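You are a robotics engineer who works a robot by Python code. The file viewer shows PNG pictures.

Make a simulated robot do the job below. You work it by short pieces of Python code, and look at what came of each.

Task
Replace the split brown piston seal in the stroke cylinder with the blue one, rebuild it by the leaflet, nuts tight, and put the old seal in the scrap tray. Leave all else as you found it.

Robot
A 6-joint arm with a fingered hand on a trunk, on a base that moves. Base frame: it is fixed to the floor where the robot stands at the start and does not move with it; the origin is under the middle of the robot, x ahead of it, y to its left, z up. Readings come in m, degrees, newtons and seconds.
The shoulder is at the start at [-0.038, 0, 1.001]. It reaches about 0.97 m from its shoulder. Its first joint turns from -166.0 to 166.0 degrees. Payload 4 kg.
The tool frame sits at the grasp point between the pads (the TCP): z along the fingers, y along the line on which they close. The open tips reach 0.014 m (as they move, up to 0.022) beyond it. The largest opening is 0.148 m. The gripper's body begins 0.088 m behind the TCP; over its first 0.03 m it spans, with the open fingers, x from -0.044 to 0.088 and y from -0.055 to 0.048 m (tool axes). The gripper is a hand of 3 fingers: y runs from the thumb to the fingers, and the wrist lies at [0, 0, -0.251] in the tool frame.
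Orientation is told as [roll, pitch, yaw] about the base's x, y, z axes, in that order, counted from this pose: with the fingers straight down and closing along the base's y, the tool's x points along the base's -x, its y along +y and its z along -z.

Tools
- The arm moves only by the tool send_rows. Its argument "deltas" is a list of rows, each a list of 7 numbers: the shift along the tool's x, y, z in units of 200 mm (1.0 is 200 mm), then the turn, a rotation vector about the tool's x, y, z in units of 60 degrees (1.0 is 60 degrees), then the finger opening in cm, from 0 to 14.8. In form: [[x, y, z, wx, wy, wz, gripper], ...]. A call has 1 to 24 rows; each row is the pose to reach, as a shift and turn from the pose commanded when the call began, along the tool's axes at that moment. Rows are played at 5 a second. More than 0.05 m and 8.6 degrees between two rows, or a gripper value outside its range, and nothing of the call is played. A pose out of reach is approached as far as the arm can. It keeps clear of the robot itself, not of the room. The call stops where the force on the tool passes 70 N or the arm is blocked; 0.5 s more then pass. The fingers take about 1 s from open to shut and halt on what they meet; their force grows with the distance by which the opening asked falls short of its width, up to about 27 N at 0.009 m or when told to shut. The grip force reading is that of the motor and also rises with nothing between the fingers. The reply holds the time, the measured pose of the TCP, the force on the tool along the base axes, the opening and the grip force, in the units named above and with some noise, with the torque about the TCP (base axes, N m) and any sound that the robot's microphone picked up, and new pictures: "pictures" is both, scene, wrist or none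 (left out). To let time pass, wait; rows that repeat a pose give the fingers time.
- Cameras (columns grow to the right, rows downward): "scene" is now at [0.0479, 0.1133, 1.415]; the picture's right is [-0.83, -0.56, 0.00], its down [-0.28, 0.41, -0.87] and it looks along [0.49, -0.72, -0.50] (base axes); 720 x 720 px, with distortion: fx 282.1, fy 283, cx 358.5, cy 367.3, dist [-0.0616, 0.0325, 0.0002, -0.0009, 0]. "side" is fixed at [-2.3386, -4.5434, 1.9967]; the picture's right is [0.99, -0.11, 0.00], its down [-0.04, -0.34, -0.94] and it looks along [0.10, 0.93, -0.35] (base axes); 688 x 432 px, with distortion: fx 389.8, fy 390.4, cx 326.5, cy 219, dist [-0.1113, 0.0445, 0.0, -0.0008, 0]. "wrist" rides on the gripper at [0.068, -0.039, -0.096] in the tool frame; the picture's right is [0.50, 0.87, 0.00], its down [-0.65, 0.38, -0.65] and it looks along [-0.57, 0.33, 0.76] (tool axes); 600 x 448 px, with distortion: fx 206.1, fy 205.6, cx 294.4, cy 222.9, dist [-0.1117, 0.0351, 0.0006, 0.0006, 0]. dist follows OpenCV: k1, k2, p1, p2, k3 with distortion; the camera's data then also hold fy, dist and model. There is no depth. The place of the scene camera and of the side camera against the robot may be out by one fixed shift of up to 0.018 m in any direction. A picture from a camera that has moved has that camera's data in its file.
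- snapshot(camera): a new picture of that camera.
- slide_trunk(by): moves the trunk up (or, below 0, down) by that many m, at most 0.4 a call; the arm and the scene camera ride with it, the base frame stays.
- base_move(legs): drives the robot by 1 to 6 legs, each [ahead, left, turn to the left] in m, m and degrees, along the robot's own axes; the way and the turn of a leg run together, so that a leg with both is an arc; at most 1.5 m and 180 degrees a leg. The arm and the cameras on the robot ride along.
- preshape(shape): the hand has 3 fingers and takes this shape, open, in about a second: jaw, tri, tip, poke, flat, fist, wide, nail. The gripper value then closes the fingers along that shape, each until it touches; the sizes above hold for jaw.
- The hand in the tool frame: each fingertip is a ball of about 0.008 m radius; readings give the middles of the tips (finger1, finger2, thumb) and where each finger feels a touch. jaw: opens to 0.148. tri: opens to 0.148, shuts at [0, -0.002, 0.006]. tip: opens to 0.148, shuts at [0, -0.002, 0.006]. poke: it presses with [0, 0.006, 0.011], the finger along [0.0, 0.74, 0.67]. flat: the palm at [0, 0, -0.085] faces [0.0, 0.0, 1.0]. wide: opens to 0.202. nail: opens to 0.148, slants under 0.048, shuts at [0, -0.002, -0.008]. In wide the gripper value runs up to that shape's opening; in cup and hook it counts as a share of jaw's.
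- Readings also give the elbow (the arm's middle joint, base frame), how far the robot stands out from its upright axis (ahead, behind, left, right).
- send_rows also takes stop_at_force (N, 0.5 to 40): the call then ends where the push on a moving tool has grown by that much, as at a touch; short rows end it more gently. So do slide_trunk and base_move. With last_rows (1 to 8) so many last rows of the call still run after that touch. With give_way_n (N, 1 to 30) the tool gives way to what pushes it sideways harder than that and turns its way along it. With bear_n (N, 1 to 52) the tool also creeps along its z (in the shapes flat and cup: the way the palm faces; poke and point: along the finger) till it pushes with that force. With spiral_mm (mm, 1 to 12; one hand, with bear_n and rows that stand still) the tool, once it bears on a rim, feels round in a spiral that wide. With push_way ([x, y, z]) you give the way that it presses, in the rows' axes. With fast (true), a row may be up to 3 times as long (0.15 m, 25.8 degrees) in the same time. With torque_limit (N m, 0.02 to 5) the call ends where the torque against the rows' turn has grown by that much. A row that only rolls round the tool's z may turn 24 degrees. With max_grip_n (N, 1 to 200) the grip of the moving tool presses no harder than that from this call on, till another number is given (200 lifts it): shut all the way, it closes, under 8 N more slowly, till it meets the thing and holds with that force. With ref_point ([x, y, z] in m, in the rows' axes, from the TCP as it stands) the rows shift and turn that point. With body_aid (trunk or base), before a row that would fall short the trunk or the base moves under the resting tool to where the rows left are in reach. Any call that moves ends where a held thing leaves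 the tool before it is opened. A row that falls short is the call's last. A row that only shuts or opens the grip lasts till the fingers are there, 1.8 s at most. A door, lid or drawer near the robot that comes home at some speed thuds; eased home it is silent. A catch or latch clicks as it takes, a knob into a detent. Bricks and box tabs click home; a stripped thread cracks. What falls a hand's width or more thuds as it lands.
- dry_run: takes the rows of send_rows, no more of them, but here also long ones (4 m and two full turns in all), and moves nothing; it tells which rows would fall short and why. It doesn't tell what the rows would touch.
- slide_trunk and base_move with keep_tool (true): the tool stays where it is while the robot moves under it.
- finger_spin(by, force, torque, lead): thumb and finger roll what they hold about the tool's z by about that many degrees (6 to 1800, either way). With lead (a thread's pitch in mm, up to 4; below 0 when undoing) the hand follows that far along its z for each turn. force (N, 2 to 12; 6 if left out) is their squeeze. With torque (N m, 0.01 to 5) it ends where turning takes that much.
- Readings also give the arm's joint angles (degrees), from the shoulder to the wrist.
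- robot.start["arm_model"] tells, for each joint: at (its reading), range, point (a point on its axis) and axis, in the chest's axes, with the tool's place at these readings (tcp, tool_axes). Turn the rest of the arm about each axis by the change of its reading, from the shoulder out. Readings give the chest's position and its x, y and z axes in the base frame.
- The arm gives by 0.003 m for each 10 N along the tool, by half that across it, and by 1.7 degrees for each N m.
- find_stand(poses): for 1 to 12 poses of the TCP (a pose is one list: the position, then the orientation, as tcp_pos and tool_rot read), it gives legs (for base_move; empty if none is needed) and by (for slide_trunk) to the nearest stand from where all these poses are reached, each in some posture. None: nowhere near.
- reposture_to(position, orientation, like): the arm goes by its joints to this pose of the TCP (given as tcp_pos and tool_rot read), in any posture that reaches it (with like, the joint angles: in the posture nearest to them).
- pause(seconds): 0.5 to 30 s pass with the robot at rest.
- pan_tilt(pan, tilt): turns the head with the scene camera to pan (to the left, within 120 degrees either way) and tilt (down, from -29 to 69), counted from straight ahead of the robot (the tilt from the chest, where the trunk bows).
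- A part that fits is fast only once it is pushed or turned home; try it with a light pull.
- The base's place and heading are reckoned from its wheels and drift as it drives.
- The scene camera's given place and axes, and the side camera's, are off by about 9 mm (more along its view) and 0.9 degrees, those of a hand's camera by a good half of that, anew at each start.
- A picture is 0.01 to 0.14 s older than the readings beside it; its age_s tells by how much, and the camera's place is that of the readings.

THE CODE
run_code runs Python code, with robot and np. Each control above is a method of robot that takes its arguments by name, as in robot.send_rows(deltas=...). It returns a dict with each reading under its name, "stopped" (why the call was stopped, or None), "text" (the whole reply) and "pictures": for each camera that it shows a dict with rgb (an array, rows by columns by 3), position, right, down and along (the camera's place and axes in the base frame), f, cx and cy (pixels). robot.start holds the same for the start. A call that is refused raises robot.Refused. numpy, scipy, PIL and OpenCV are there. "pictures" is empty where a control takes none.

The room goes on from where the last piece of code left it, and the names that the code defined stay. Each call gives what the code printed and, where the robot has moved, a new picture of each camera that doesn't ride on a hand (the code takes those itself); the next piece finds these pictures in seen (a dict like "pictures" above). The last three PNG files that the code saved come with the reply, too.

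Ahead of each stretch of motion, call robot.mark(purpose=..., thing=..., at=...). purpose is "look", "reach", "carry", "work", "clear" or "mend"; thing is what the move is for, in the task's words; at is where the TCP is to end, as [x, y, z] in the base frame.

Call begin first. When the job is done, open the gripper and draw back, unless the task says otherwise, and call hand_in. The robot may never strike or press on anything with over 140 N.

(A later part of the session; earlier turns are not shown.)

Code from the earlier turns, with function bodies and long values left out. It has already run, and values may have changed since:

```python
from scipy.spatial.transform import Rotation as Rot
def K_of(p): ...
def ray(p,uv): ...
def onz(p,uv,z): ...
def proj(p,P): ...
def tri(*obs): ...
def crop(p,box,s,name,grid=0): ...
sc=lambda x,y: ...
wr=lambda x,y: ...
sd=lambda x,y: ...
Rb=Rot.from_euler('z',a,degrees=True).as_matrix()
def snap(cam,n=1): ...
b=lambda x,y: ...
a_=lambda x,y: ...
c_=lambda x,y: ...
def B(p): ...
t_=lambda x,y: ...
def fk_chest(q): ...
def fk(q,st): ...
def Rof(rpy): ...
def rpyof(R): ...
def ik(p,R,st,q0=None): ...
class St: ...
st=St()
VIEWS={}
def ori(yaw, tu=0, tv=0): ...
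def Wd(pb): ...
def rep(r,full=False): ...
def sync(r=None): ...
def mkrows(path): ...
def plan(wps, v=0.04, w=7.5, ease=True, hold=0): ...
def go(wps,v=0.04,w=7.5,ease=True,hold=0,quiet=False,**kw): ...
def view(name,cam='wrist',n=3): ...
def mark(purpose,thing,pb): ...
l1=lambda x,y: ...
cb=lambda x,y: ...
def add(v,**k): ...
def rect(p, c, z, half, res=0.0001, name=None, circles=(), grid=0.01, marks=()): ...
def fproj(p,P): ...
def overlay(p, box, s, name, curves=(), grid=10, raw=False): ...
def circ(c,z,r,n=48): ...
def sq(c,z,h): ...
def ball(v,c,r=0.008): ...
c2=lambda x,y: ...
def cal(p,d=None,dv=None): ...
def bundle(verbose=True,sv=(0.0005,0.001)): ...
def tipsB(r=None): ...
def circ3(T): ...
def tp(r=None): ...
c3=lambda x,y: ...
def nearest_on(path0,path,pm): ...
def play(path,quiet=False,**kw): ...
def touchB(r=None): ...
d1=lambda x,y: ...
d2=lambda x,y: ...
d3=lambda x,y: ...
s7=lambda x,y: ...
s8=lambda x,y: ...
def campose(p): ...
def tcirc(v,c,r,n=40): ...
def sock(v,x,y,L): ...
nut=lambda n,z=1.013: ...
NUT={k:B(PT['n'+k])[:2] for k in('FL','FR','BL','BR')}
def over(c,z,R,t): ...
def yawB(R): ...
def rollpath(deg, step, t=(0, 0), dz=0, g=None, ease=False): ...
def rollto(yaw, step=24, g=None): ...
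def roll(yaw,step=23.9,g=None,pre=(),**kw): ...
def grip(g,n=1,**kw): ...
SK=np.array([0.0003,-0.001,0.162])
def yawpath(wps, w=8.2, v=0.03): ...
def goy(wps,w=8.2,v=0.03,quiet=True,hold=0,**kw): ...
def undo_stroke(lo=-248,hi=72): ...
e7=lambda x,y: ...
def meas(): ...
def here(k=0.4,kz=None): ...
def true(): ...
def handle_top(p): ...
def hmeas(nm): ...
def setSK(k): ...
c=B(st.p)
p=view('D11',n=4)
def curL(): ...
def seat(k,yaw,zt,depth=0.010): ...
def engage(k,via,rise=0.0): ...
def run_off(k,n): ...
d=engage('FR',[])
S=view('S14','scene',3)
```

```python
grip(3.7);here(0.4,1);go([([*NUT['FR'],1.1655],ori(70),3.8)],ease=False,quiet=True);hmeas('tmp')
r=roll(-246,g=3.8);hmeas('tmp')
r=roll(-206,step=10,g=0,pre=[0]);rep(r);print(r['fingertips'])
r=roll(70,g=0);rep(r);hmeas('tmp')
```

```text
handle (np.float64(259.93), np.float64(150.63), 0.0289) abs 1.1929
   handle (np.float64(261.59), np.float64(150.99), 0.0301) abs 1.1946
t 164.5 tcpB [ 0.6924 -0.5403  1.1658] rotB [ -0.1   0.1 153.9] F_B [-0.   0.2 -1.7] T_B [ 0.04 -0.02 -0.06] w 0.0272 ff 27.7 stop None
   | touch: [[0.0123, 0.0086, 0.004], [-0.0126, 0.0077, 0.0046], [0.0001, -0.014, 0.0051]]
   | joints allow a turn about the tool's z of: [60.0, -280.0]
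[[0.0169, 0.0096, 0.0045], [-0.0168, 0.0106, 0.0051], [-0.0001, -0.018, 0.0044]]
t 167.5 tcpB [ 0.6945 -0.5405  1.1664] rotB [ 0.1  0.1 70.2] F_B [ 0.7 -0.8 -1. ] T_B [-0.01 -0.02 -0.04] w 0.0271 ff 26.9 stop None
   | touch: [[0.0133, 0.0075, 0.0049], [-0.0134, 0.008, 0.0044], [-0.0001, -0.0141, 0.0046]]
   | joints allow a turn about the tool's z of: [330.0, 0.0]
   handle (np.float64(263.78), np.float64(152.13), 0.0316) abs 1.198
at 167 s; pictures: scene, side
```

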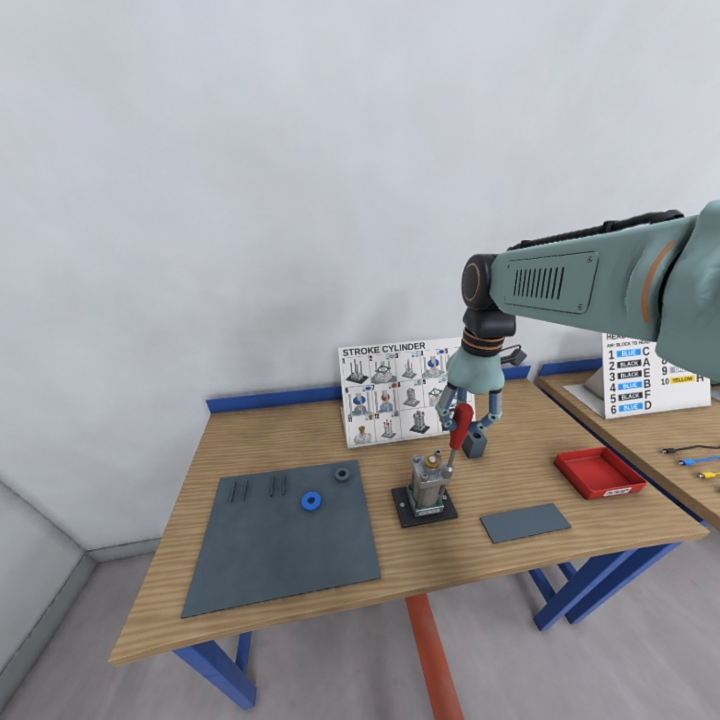

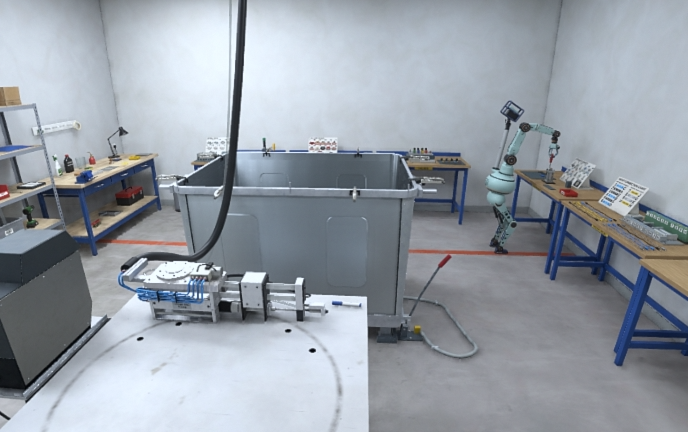

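```python
def strokes(n):
    for i in range(n):
        r=roll(-246,g=3.8,pre=[3.6]);r=roll(70,g=0,pre=[0]);print(r['stopped'],r['wrist_force'],r['wrist_torque'],end='');hmeas('tmp')
        if r['stopped']: break
strokes(4)
setSK('FR');here();c=B(st.p)
mark('work','back left nut',[*NUT['BL'],1.166])
d=engage('BL',[([c[0],c[1],1.19],70),([0.715,-0.52,1.208],15),([0.74,-0.495,1.203],-45)])
S=view('S15','scene',3);crop(S,(400,420,470,500),10,'b.png',10)
```

```text
None [0.7, 0.6, 2.5] [-0.01, -0.01, -0.05]   handle (np.float64(263.11), np.float64(151.57), 0.0311) abs 1.1969
None [0.9, 0.1, 0.5] [0.0, -0.02, -0.01]   handle (np.float64(267.5), np.float64(153.14), 0.0341) abs 1.1986
None [0.8, -0.2, 0.9] [0.04, -0.03, -0.03]   handle (np.float64(268.68), np.float64(153.48), 0.0348) abs 1.2001
None [0.5, 0.4, -0.7] [0.0, 0.0, 0.0]   handle (np.float64(270.53), np.float64(154.12), 0.036) abs 1.2017
SK [ 0.0001 -0.0016  0.162 ]
L 0.1583 zt 1.1707999999999998
t 205.5 tcpB [ 0.7481 -0.4879  1.1705] rotB [ -0.2  -0.1 -70.2] F_B [-0.3  0.3 -0.1] T_B [-0.    0.02  0.02] w 0.0253 ff 27.4 stop stopped in row 5: the force on the tool changed by as much as was asked; the commanded pose now lies on the row's line, as far along as the tool got
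   | touch: [[0.0126, 0.0082, 0.0051], [-0.0136, 0.0083, 0.0053], [0.0005, -0.0143, 0.0048]]
   | joints allow a turn about the tool's z of: [190.0, -150.0]
   | stopped in row 5: the force on the tool changed by as much as was asked; the commanded pose now lies on the row's line, as far along as the tool got
t 208.3 tcpB [ 0.7456 -0.4871  1.1685] rotB [-0.1 -0.1  1.5] F_B [-0.2  0.5  3.2] T_B [-0.   -0.03 -0.11] w 0.0253 ff 26.4 stop None
   | touch: [[0.0103, 0.0097, 0.0048], [-0.0162, 0.0061, 0.0047], [0.0003, -0.0136, 0.0049]]
   | joints allow a turn about the tool's z of: [260.0, -80.0]
t 210.8 tcpB [ 0.7462 -0.4884  1.1646] rotB [-0.1  0.3 69.7] F_B [ 0.3 -0.9  1.1] T_B [-0.06 -0.02  0.  ] w 0.0259 ff 27.2 stop None
   | touch: [[0.013, 0.0069, 0.0049], [-0.0125, 0.0087, 0.005], [0.0023, -0.0145, 0.0049]]
   | joints allow a turn about the tool's z of: [330.0, -10.0]
sunk 0.006199999999999761
at 211 s; pictures: scene, side, b.png
```

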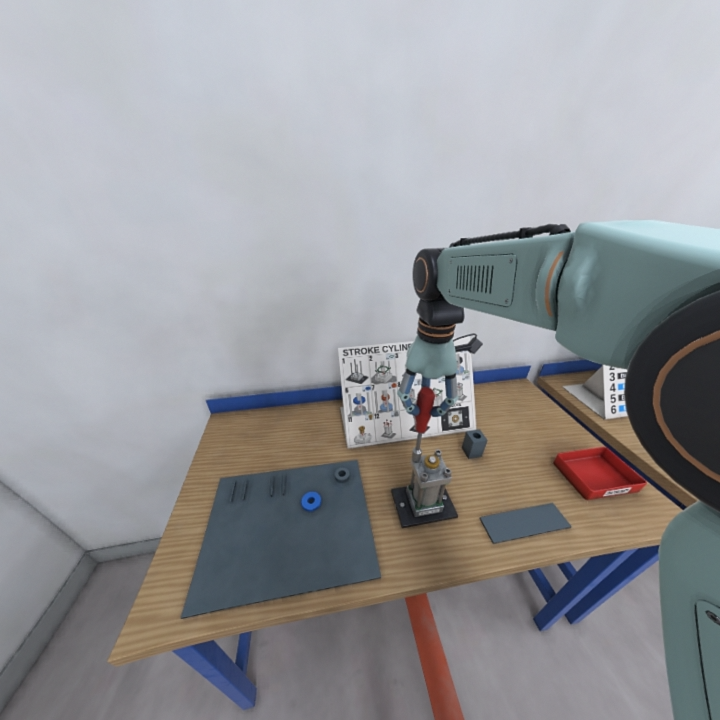

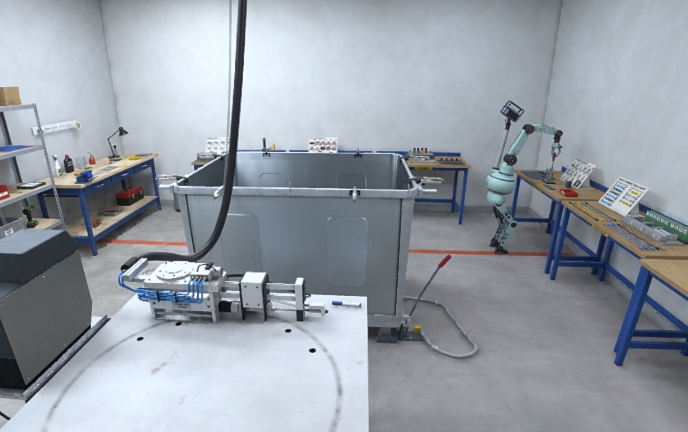

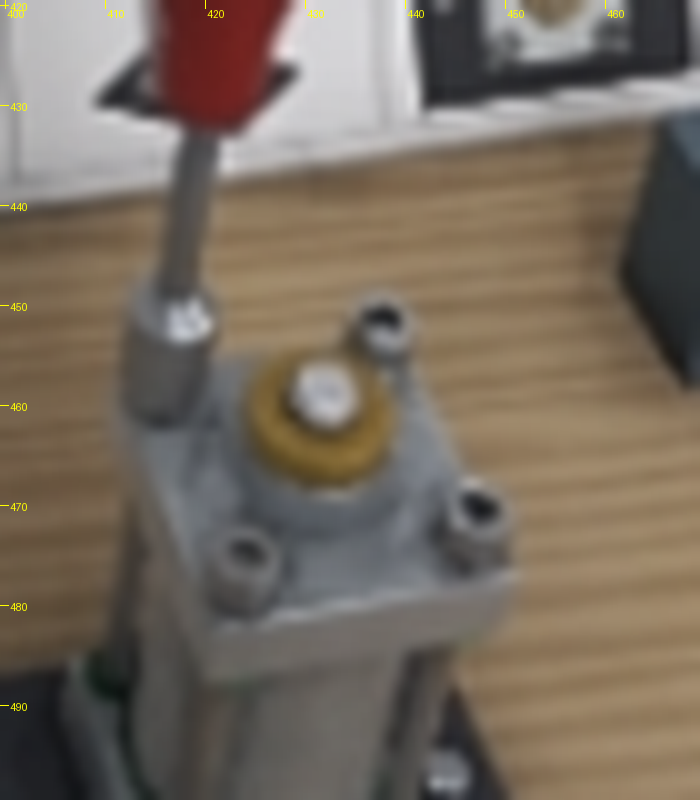

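```python
here(0.4,1);run_off('BL',5)
S=view('S16','scene',5);crop(S,(400,420,470,500),10,'b.png',10)
```

```text
None [-0.4, -0.6, 0.1] [-0.04, -0.02, -0.04]   handle (np.float64(263.86), np.float64(151.66), 0.0316) abs 1.1967
None [0.0, -0.3, 0.9] [0.01, 0.04, -0.02]   handle (np.float64(266.19), np.float64(152.38), 0.0332) abs 1.1977
None [-1.2, 0.4, 0.9] [-0.02, 0.0, -0.01]   handle (np.float64(267.17), np.float64(152.78), 0.0339) abs 1.1986
None [-0.6, 0.0, -0.4] [0.0, -0.04, 0.0]   handle (np.float64(269.0), np.float64(153.01), 0.0351) abs 1.2005
None [-0.3, -0.4, 0.0] [-0.02, -0.09, 0.02]   handle (np.float64(270.36), np.float64(153.19), 0.0359) abs 1.2026
at 252 s; pictures: scene, side, b.png
```

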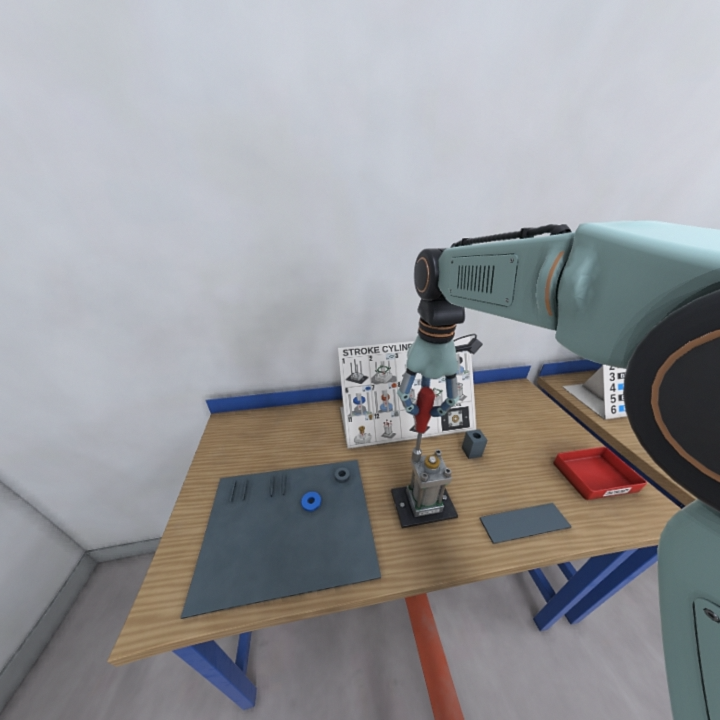

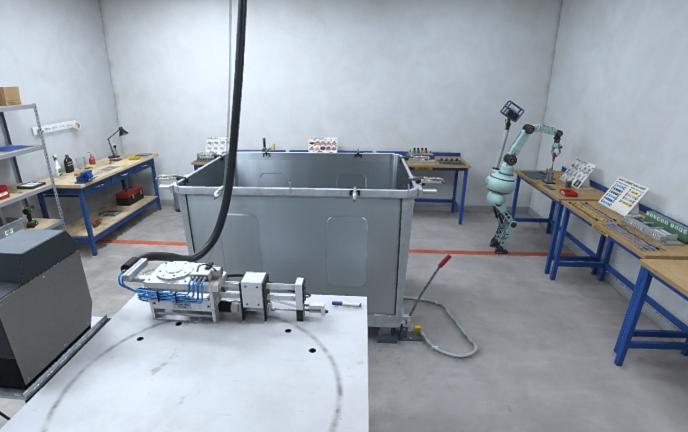

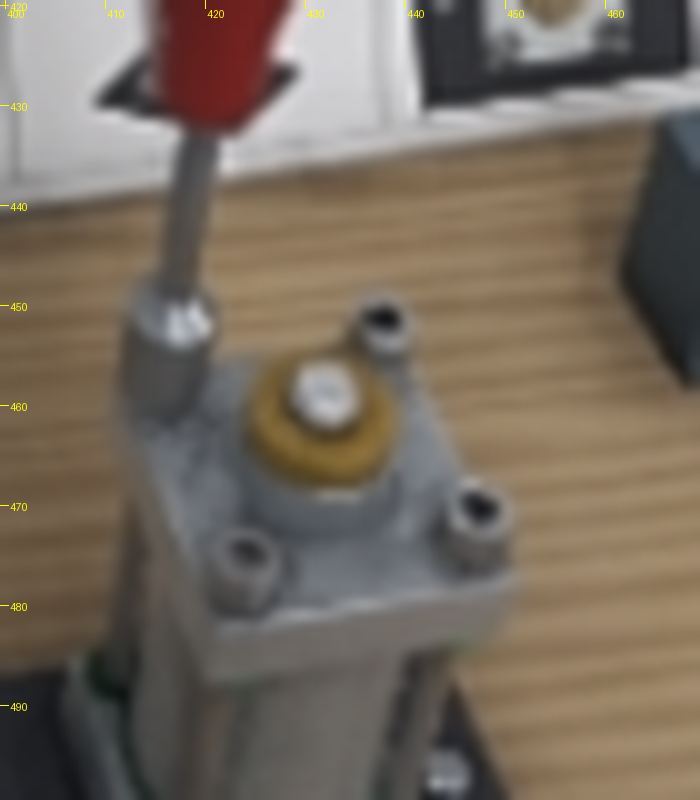

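```python
strokes(2)
S=view('S17','scene',5);crop(S,(400,420,470,500),10,'b.png',10)
```

```text
None [-1.9, -4.0, -0.1] [-0.58, 0.25, -0.03]   handle (np.float64(293.87), np.float64(168.54), 0.0498) abs 1.2147
stopped in row 5: the held thing left the tool; the commanded pose is now the measured one [0.3, 0.8, 0.1] [-0.01, 0.03, -0.02]   handle (np.float64(254.64), np.float64(140.33), 0.0251) abs 1.1902
at 267 s; pictures: scene, side, b.png
```

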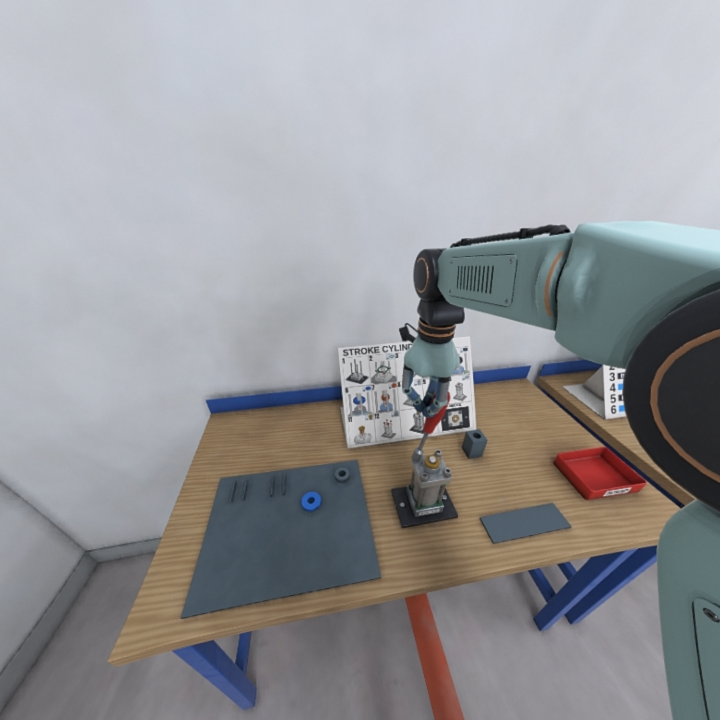

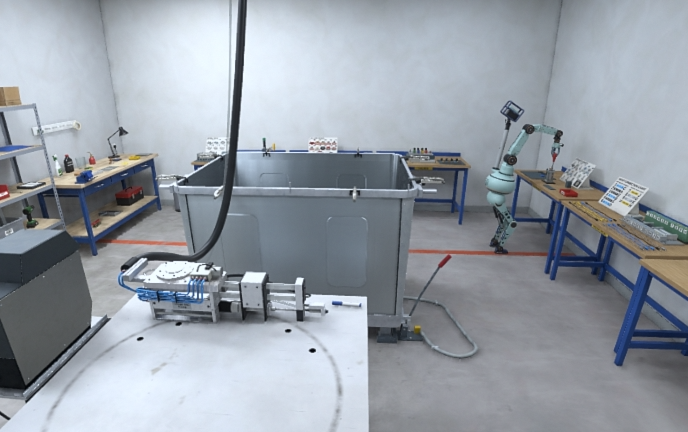

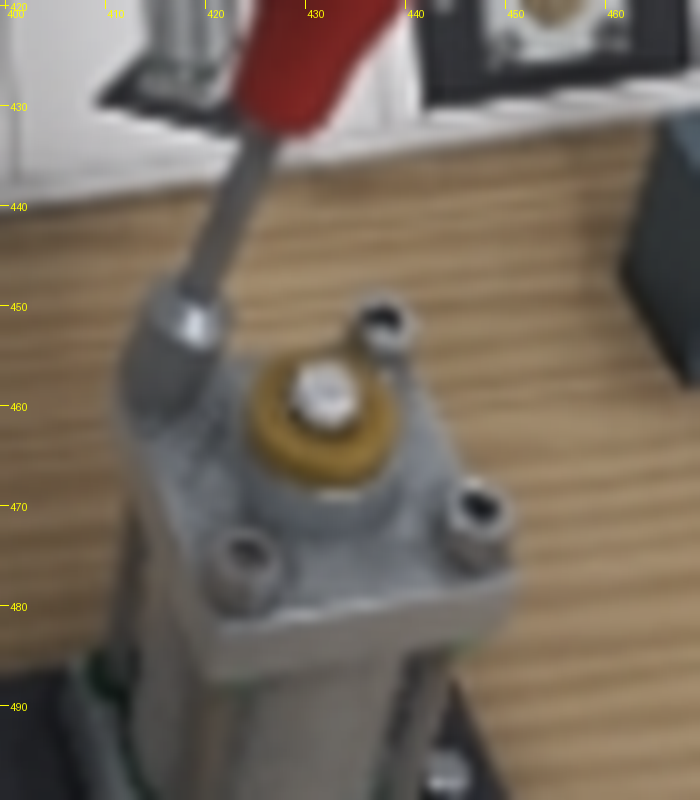

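```python
rep(st.r,True);print(st.yaw)
p=view('M1',n=3);crop(p,(150,60,450,330),4,'a.png',20)
S=VIEWS['S17'];crop(S,(385,355,475,475),9,'b.png',10)
D=view('sd','side',4);crop(D,(530,130,580,195),14,'c.png',10)
```

```text
t 266.7 tcpB [ 0.7466 -0.4871  1.1651] rotB [ -0.1  -0.1 164.9] F_B [0.1 0.8 0.1] T_B [-0.02  0.03 -0.02] w 0.0001 ff 0.0 stop stopped in row 5: the held thing left the tool; the commanded pose is now the measured one
   | fingertips: [[0.0097, 0.0048, 0.0075], [-0.0098, 0.0045, 0.0075], [-0.0003, -0.0039, 0.0061]]
   | joint angles: [-2.1, 10.4, 0.0, 84.1, 0.0, 77.3, 106.8]
   | joints allow a turn about the tool's z of: [60.0, -280.0]
   | stopped in row 5: the held thing left the tool; the commanded pose is now the measured one
-195.08348830756756
at 267 s; pictures: a.png, b.png, c.png
```

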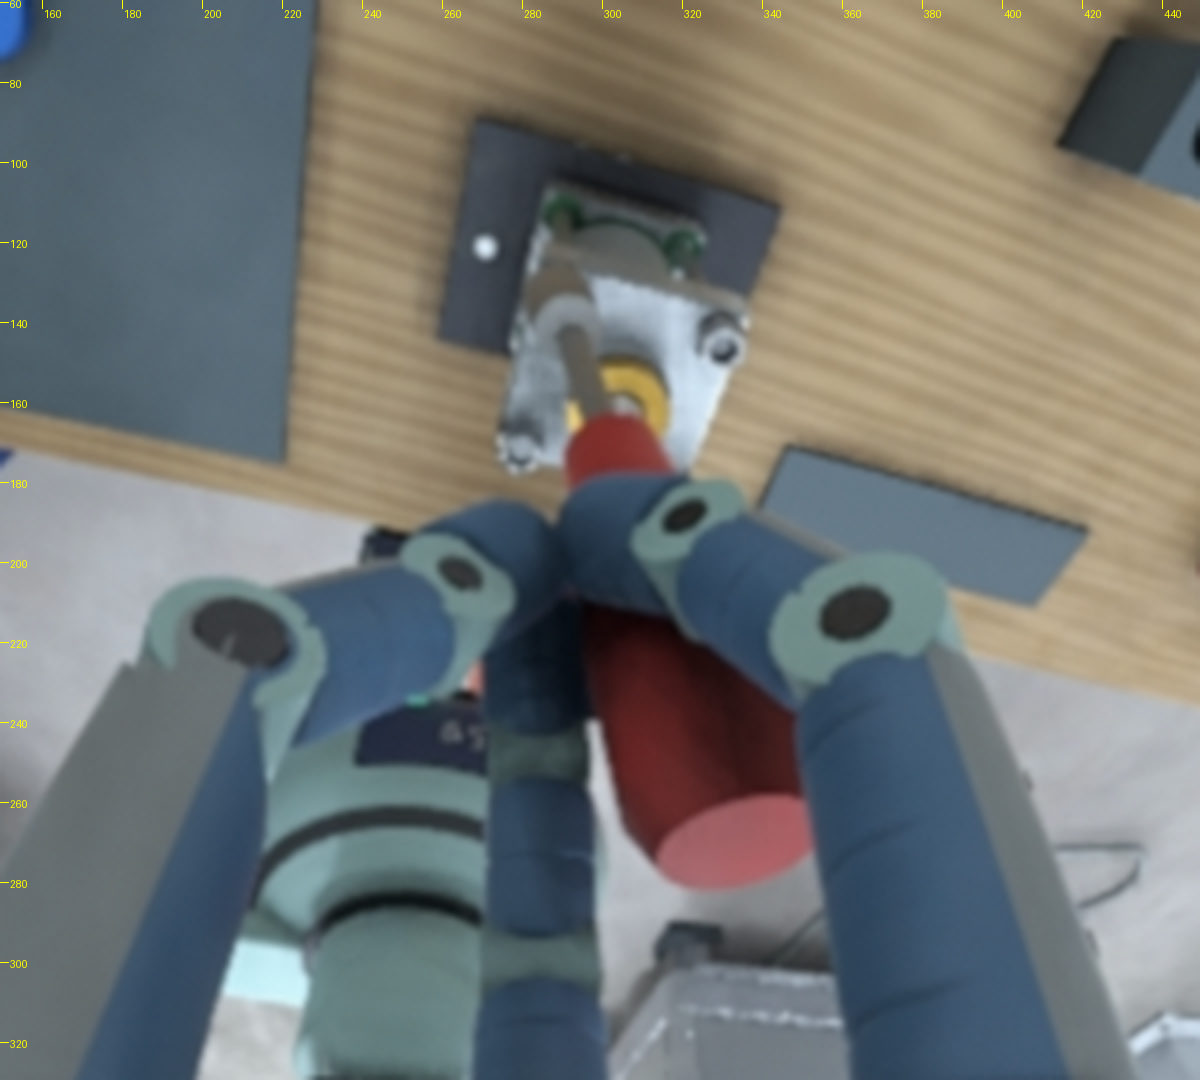

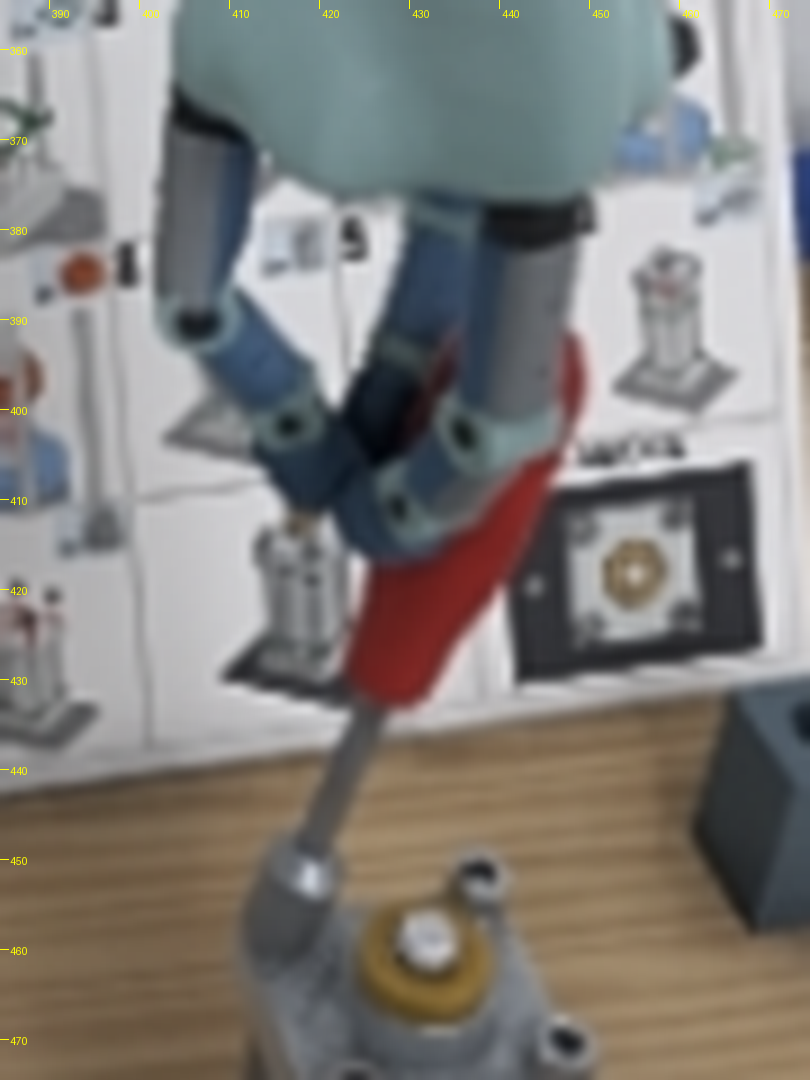

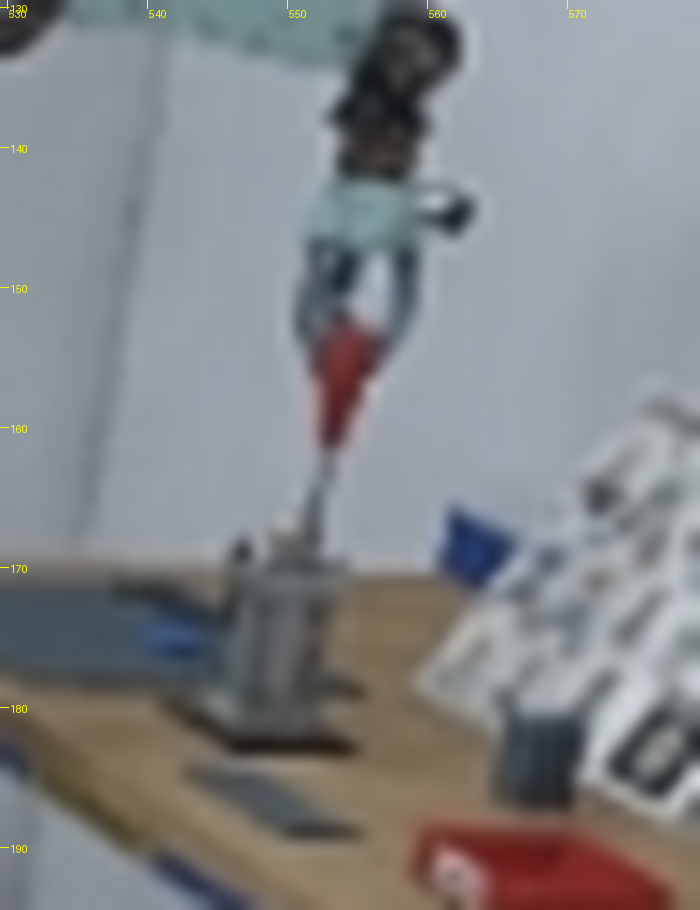

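```python
m1=lambda x,y:(150+x/4-.5,60+y/4-.5); s17=lambda x,y:(385+x/9-.5,355+y/9-.5)
for n,o1,o2 in(('shoulder',m1(566,322),s17(303,866)),('hbot',m1(617,462),s17(386,680))):
    X,e=tri((cal('M1'),o1),(cal('S17'),o2));print(n,B(X),e)
base=np.r_[NUT['BL'],1.010]
o,d=ray(cal('M1'),m1(740,842));o=B(o);d=Rb.T@d
ts=np.linspace(0.05,0.2,301);Ls=np.linalg.norm(o+ts[:,None]*d-base,axis=1)
for t,L in list(zip(ts,Ls))[::20]: print(round(t,3),round(L,4),(o+t*d).round(4))
def axis_circs(base,ax,items):
    ax=ax/np.linalg.norm(ax);e=np.cross(ax,[1,0,0]);e/=np.linalg.norm(e);g=np.cross(ax,e);t=np.linspace(0,2*np.pi,40)
    return [base+ax*s+r*(np.outer(np.cos(t),e)+np.outer(np.sin(t),g)) for s,r in items]
i=np.argmin(abs(Ls[:200]-0.193));top=o+ts[i]*d;print('top',top);ax=top-base;ax/=np.linalg.norm(ax);print(ax,np.degrees(np.arccos(ax[2])))
cs=axis_circs(base,ax,[(0,0.0097),(0.024,0.0097),(0.094,0.0105),(0.186,0.015),(0.193,0.012)])
overlay('M1',(230,100,390,300),5,'a.png',cs);overlay('S17',(385,375,475,475),9,'b.png',cs)
```

```text
shoulder [ 0.7475 -0.4916  1.0312] [0.0001, 0.0001]
hbot [ 0.742  -0.5037  1.0988] [0.0016, 0.0016]
0.05 0.2322 [ 0.788  -0.4927  1.2386]
0.06 0.2254 [ 0.7809 -0.4966  1.2328]
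0.07 0.2189 [ 0.7737 -0.5005  1.227 ]
0.08 0.2127 [ 0.7666 -0.5044  1.2212]
0.09 0.2067 [ 0.7594 -0.5083  1.2154]
0.1 0.2011 [ 0.7523 -0.5122  1.2096]
0.11 0.1959 [ 0.7451 -0.5161  1.2038]
0.12 0.191 [ 0.7379 -0.52    1.198 ]
0.13 0.1865 [ 0.7308 -0.5239  1.1922]
0.14 0.1824 [ 0.7236 -0.5278  1.1864]
0.15 0.1789 [ 0.7165 -0.5317  1.1807]
0.16 0.1758 [ 0.7093 -0.5356  1.1749]
0.17 0.1732 [ 0.7022 -0.5395  1.1691]
0.18 0.1712 [ 0.695  -0.5434  1.1633]
0.19 0.1698 [ 0.6879 -0.5473  1.1575]
0.2 0.1689 [ 0.6807 -0.5512  1.1517]
top [ 0.7412 -0.5183  1.2007]
[-0.0338 -0.1556  0.9872] 9.163834522335286
at 267 s; pictures: a.png, b.png
```

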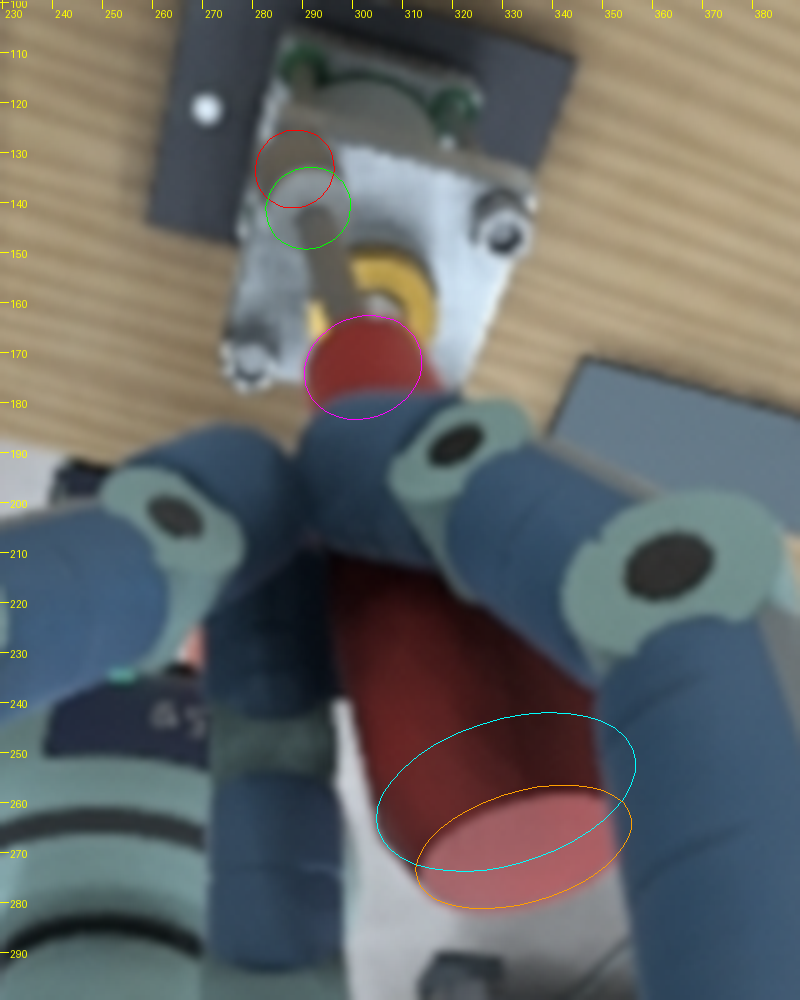

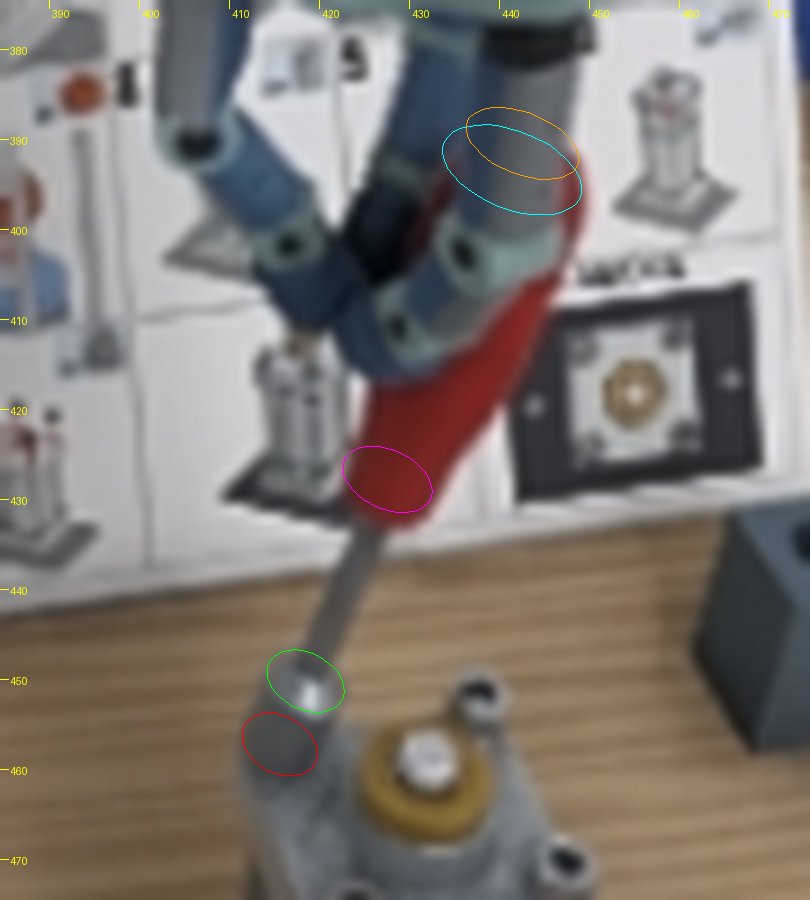

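```python
sync();here(0.5);c=B(st.p)
base=np.r_[NUT['BL'],1.0065];top=np.array([0.7378,-0.520,1.1975]);ax=(top-base)/np.linalg.norm(top-base);gp=base+ax*0.161
Rt=Rot.from_rotvec(Rb@np.cross([0,0,1],ax)/np.linalg.norm(np.cross([0,0,1],ax))*np.arccos(ax[2])).as_matrix()@ori(st.yaw)
mark('mend','nut driver',gp)
away=np.array([np.cos(np.radians(73)),np.sin(np.radians(73)),0])
go([(c+away*0.010,None,0.0)],v=0.006,quiet=True)
grip(8.5)
r=go([(gp,Rt,8.0)],v=0.012,w=3,quiet=True);r=grip(4.6);rep(r,True);true()
p=view('M2',n=3);crop(p,(200,90,400,300),4.5,'a.png',20)
S=view('S18','scene',3);crop(S,(385,355,475,475),8,'b.png',10)
```

```text
t 271.7 tcpB [ 0.7384 -0.5126  1.1647] rotB [ -9.9   0.2 165. ] F_B [ 1.1 -0.1 -1. ] T_B [-0.02 -0.02  0.03] w 0.046 ff 0.1 stop None
   | mean force: [0.09, -0.03, 0.12]
   | fingertips: [[0.0258, 0.0152, 0.0063], [-0.0262, 0.0161, 0.0067], [0.0004, -0.0311, 0.006]]
   | joint angles: [6.6, 7.8, 0.0, 88.5, 11.2, 74.1, 95.1]
   | joints allow a turn about the tool's z of: [70.0, -260.0]
   meas [ 0.7391 -0.5139  1.1652] [ -9.95   0.23 165.05] cmd [ 0.7395 -0.5146  1.1651]
at 272 s; pictures: scene, side, a.png, b.png
```

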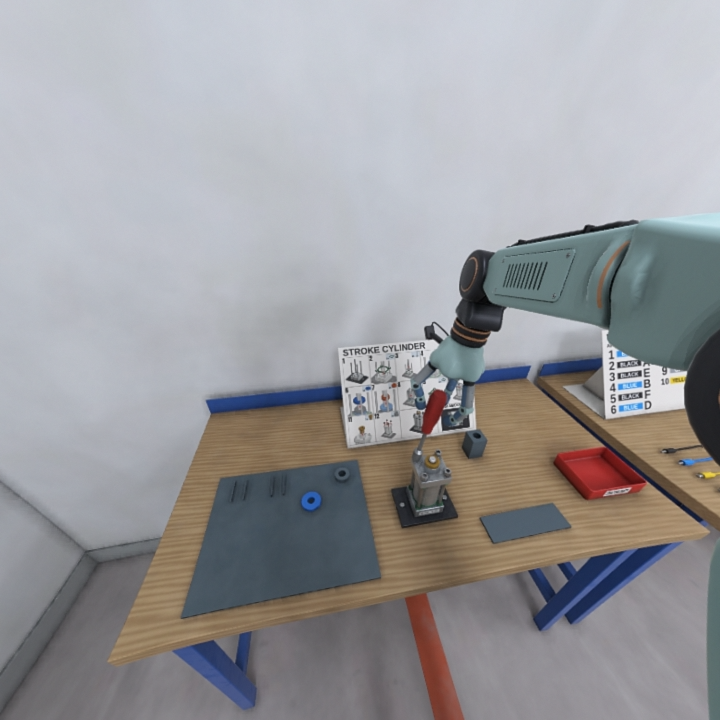

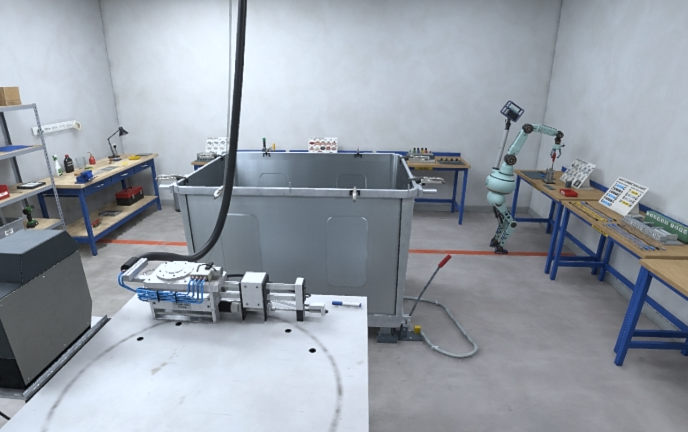

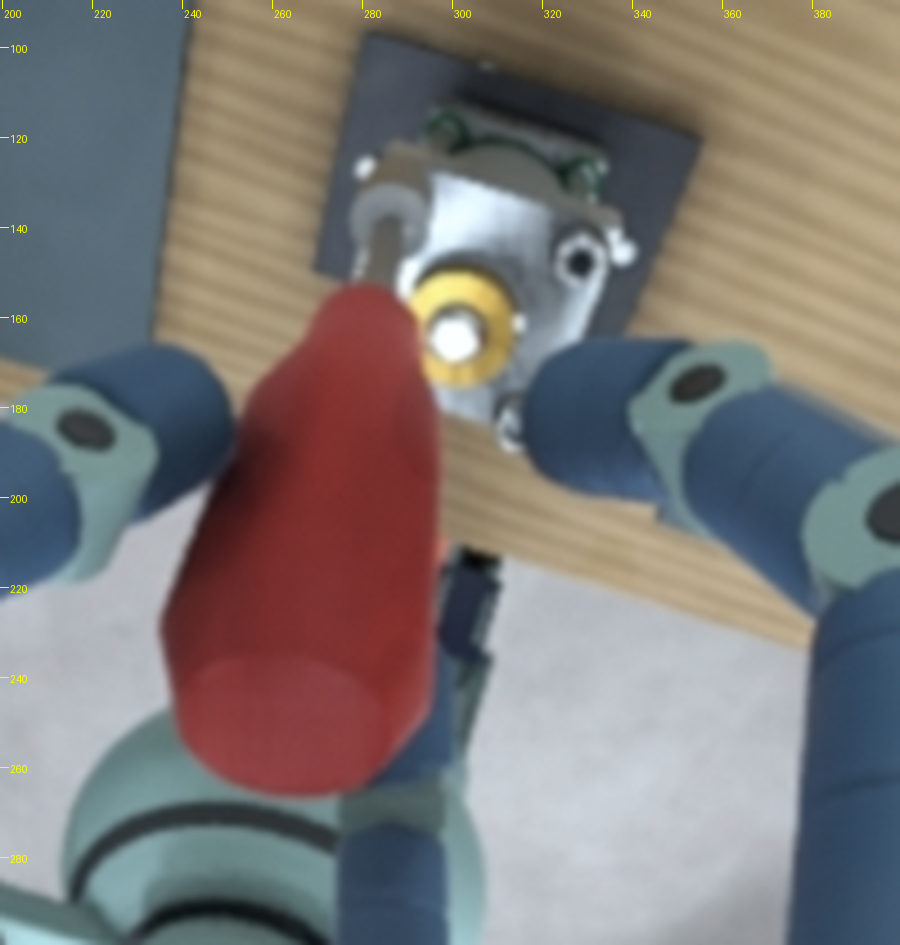

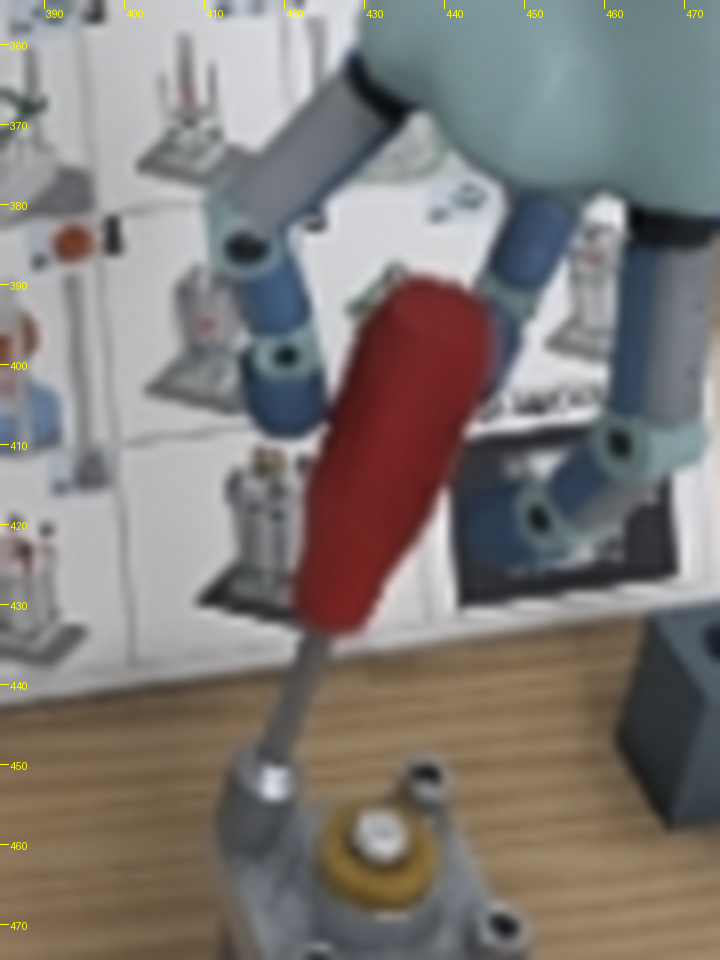

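```python
m2=lambda x,y:(200+x/4.5-.5,90+y/4.5-.5); s18=lambda x,y:(385+x/8-.5,355+y/8-.5)
X,e=tri((cal('M2'),m2(279,725)),(cal('S18'),s18(428,308)));top=B(X);print(top,e)
def tiltto(ax,yaw):
    k=np.cross([0,0,1],ax);return Rot.from_rotvec(Rb@k/np.linalg.norm(k)*np.arccos(ax[2])).as_matrix()@ori(yaw)
ax=(top-base)/np.linalg.norm(top-base);gp=base+ax*0.161;print(gp,np.degrees(np.arccos(ax[2])))
here();go([(gp,tiltto(ax,st.yaw),4.0)],v=0.005,w=2,quiet=True)
r=grip(0);rep(r,True);tp()
r=go([(base+[0,0,0.161],ori(st.yaw),0)],v=0.006,w=2,quiet=True);rep(r,True);tp();hmeas('M3')
crop(VIEWS['M3'],(200,90,400,300),4.5,'a.png',20)
S=view('S18','scene',3);crop(S,(385,355,475,475),8,'b.png',10)
```

```text
[ 0.7364 -0.509   1.1995] [0.0016, 0.0016]
[ 0.7383 -0.5054  1.1663] 6.992357999724096
t 274.1 tcpB [ 0.7378 -0.5052  1.1668] rotB [ -7.    1.8 164.7] F_B [1.  0.3 0.3] T_B [ 0.02 -0.04 -0.01] w 0.0291 ff 27.0 stop None
   | mean force: [0.02, 0.11, 0.25]
   | fingertips: [[0.0193, 0.0082, 0.0053], [-0.016, 0.0133, 0.0047], [-0.0001, -0.0197, 0.0045]]
   | touch: [[0.0172, 0.0055, 0.0063], [-0.0113, 0.0106, 0.0049], [-0.0006, -0.0157, 0.0047]]
   | joint angles: [3.8, 6.7, 0.0, 89.6, 7.4, 72.4, 98.9]
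   | joints allow a turn about the tool's z of: [70.0, -270.0]
   tips z [1.1611 1.16   1.1647] centre B [ 0.7381 -0.5056] centre tool [0.0002 0.0008] r 0.0204
t 275.4 tcpB [ 0.7475 -0.4894  1.1652] rotB [ -0.3   0.3 164.7] F_B [-0.7  0.6 -1.7] T_B [ 0.03 -0.    0.01] w 0.0301 ff 27.2 stop None
   | fingertips: [[0.0194, 0.0083, 0.0037], [-0.0155, 0.0109, 0.0031], [-0.0001, -0.0218, 0.0053]]
   | touch: [[0.0152, 0.0057, 0.0041], [-0.0108, 0.0102, 0.0031], [-0.0005, -0.0154, 0.0051]]
   | joint angles: [-1.9, 10.3, 0.0, 84.0, 0.0, 77.1, 106.7]
   | joints allow a turn about the tool's z of: [60.0, -280.0]
   tips z [1.1616 1.162  1.16  ] centre B [ 0.7489 -0.4885] centre tool [ 0.0011 -0.0012] r 0.0206
   handle (np.float64(268.42), np.float64(153.71), 0.0347) abs 1.1999
at 275 s; pictures: scene, side, a.png, b.png
```

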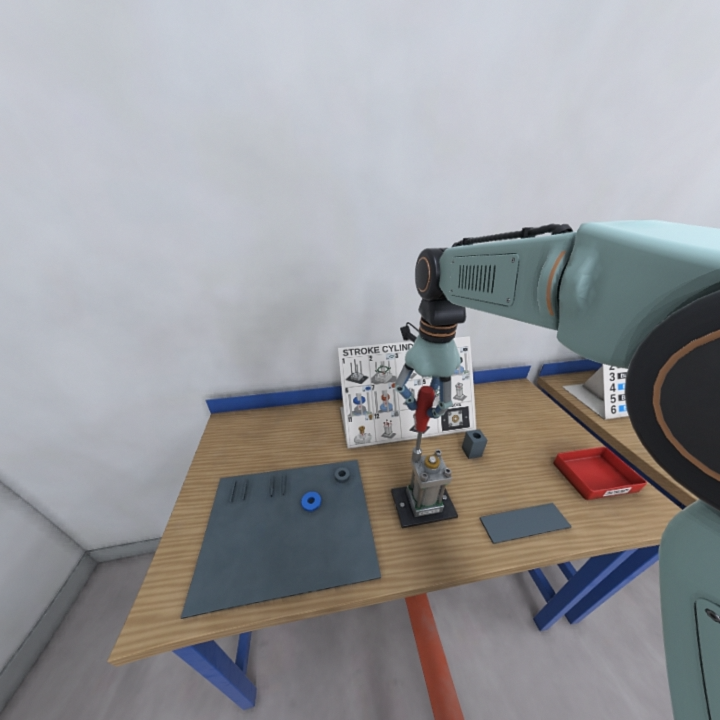

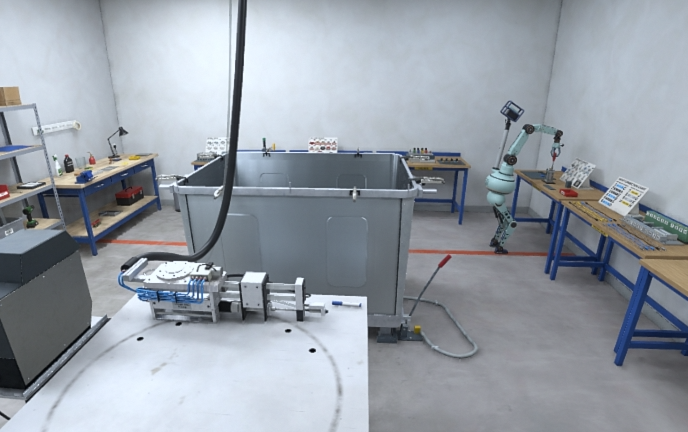

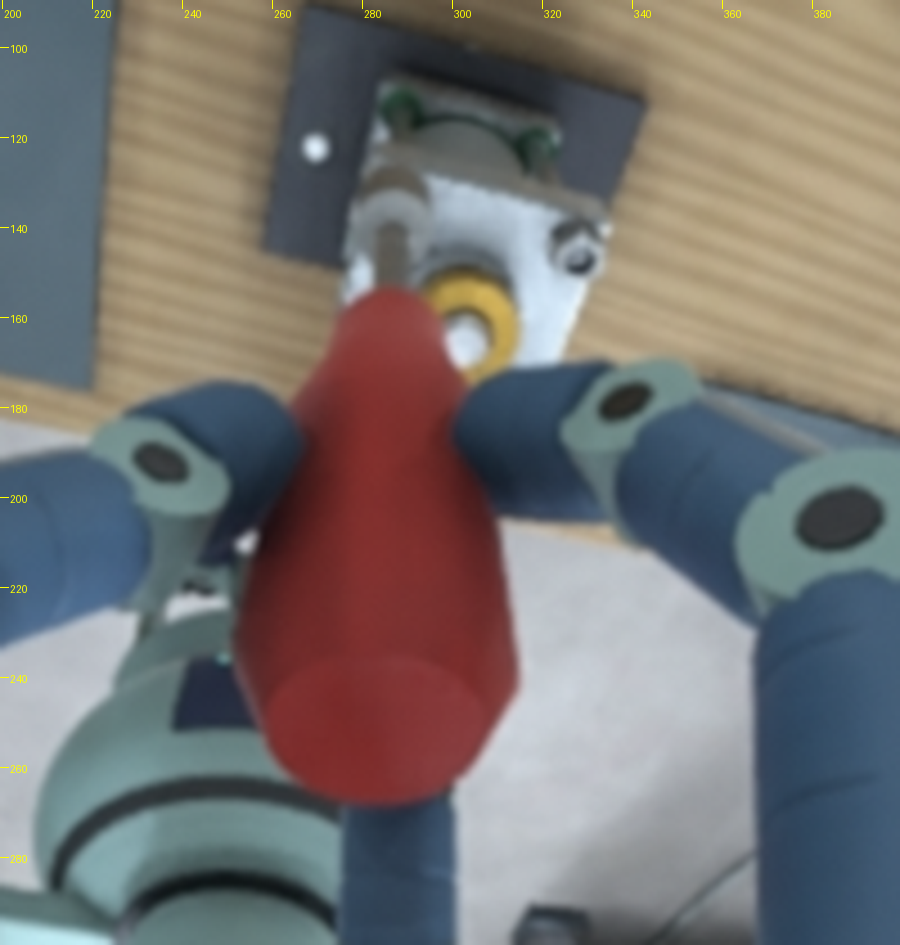

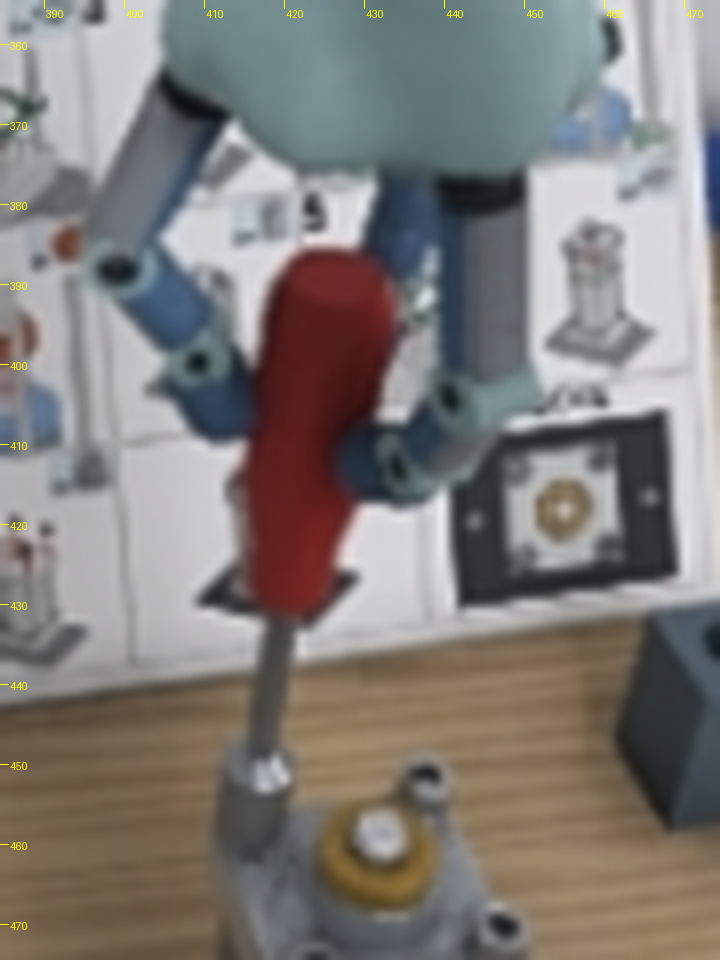

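```python
def strokes(n,lo=-246,hi=70):
    for i in range(n):
        r=roll(lo,g=3.35,pre=[3.35])
        if r['stopped']: rep(r);return False
        r=roll(hi,g=0,pre=[0]);print(r['stopped'],r['wrist_force'],r['wrist_torque'],end='');hmeas('tmp')
        if r['stopped'] or np.linalg.norm(r['wrist_torque'][:2])>0.2: return False
    return True
setSK('BL');L=curL();zt=1.0145+L;here();c=B(st.p)
mark('work','front left nut',[*NUT['FL'],1.166])
goy([([c[0],c[1],1.19],st.yaw),([0.725,-0.485,1.2],-220),(over(NUT['FL'],zt+0.010,ori(-245),SK),-245)],v=0.014)
seat('FL',-245,zt)
r=play(rollpath(72,6,SK),bear_n=4,quiet=True);rep(r);st.yaw=-173
r=play(rollpath(43,7,SK),bear_n=4,quiet=True);rep(r);st.yaw=-130
print(zt-r['tcp_pos'][2])
S=view('S19','scene',3);crop(S,(400,420,470,500),10,'b.png',10)
```

```text
SK [-0.0016 -0.0004  0.162 ]
t 279.3 tcpB [ 0.6964 -0.4887  1.1719] rotB [ -0.1   0.  115.1] F_B [-0.2 -0.1  0.6] T_B [-0.02  0.01  0.  ] w 0.0298 ff 27.2 stop stopped in row 6: the force on the tool changed by as much as was asked; the commanded pose now lies on the row's line, as far along as the tool got
   | touch: [[0.0151, 0.0057, 0.0042], [-0.0119, 0.01, 0.0042], [-0.0018, -0.0157, 0.0053]]
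   | joints allow a turn about the tool's z of: [10.0, -330.0]
   | stopped in row 6: the force on the tool changed by as much as was asked; the commanded pose now lies on the row's line, as far along as the tool got
t 282.1 tcpB [ 0.6949 -0.4867  1.1661] rotB [   0.    -0.3 -173.1] F_B [-0.2  1.   0.3] T_B [0.01 0.   0.  ] w 0.0298 ff 27.1 stop None
   | touch: [[0.0146, 0.0064, 0.0051], [-0.0117, 0.0101, 0.0033], [-0.0015, -0.0163, 0.0054]]
   | joints allow a turn about the tool's z of: [80.0, -250.0]
t 283.9 tcpB [ 0.6946 -0.4877  1.1625] rotB [  -0.3   -0.2 -129.9] F_B [-0.3  0.7 -0.9] T_B [ 0.06  0.04 -0.01] w 0.0297 ff 26.3 stop None
   | touch: [[0.0152, 0.0062, 0.0043], [-0.012, 0.0088, 0.0036], [-0.0001, -0.0163, 0.0054]]
   | joints allow a turn about the tool's z of: [130.0, -210.0]
0.011599999999999833
at 284 s; pictures: scene, side, b.png
```

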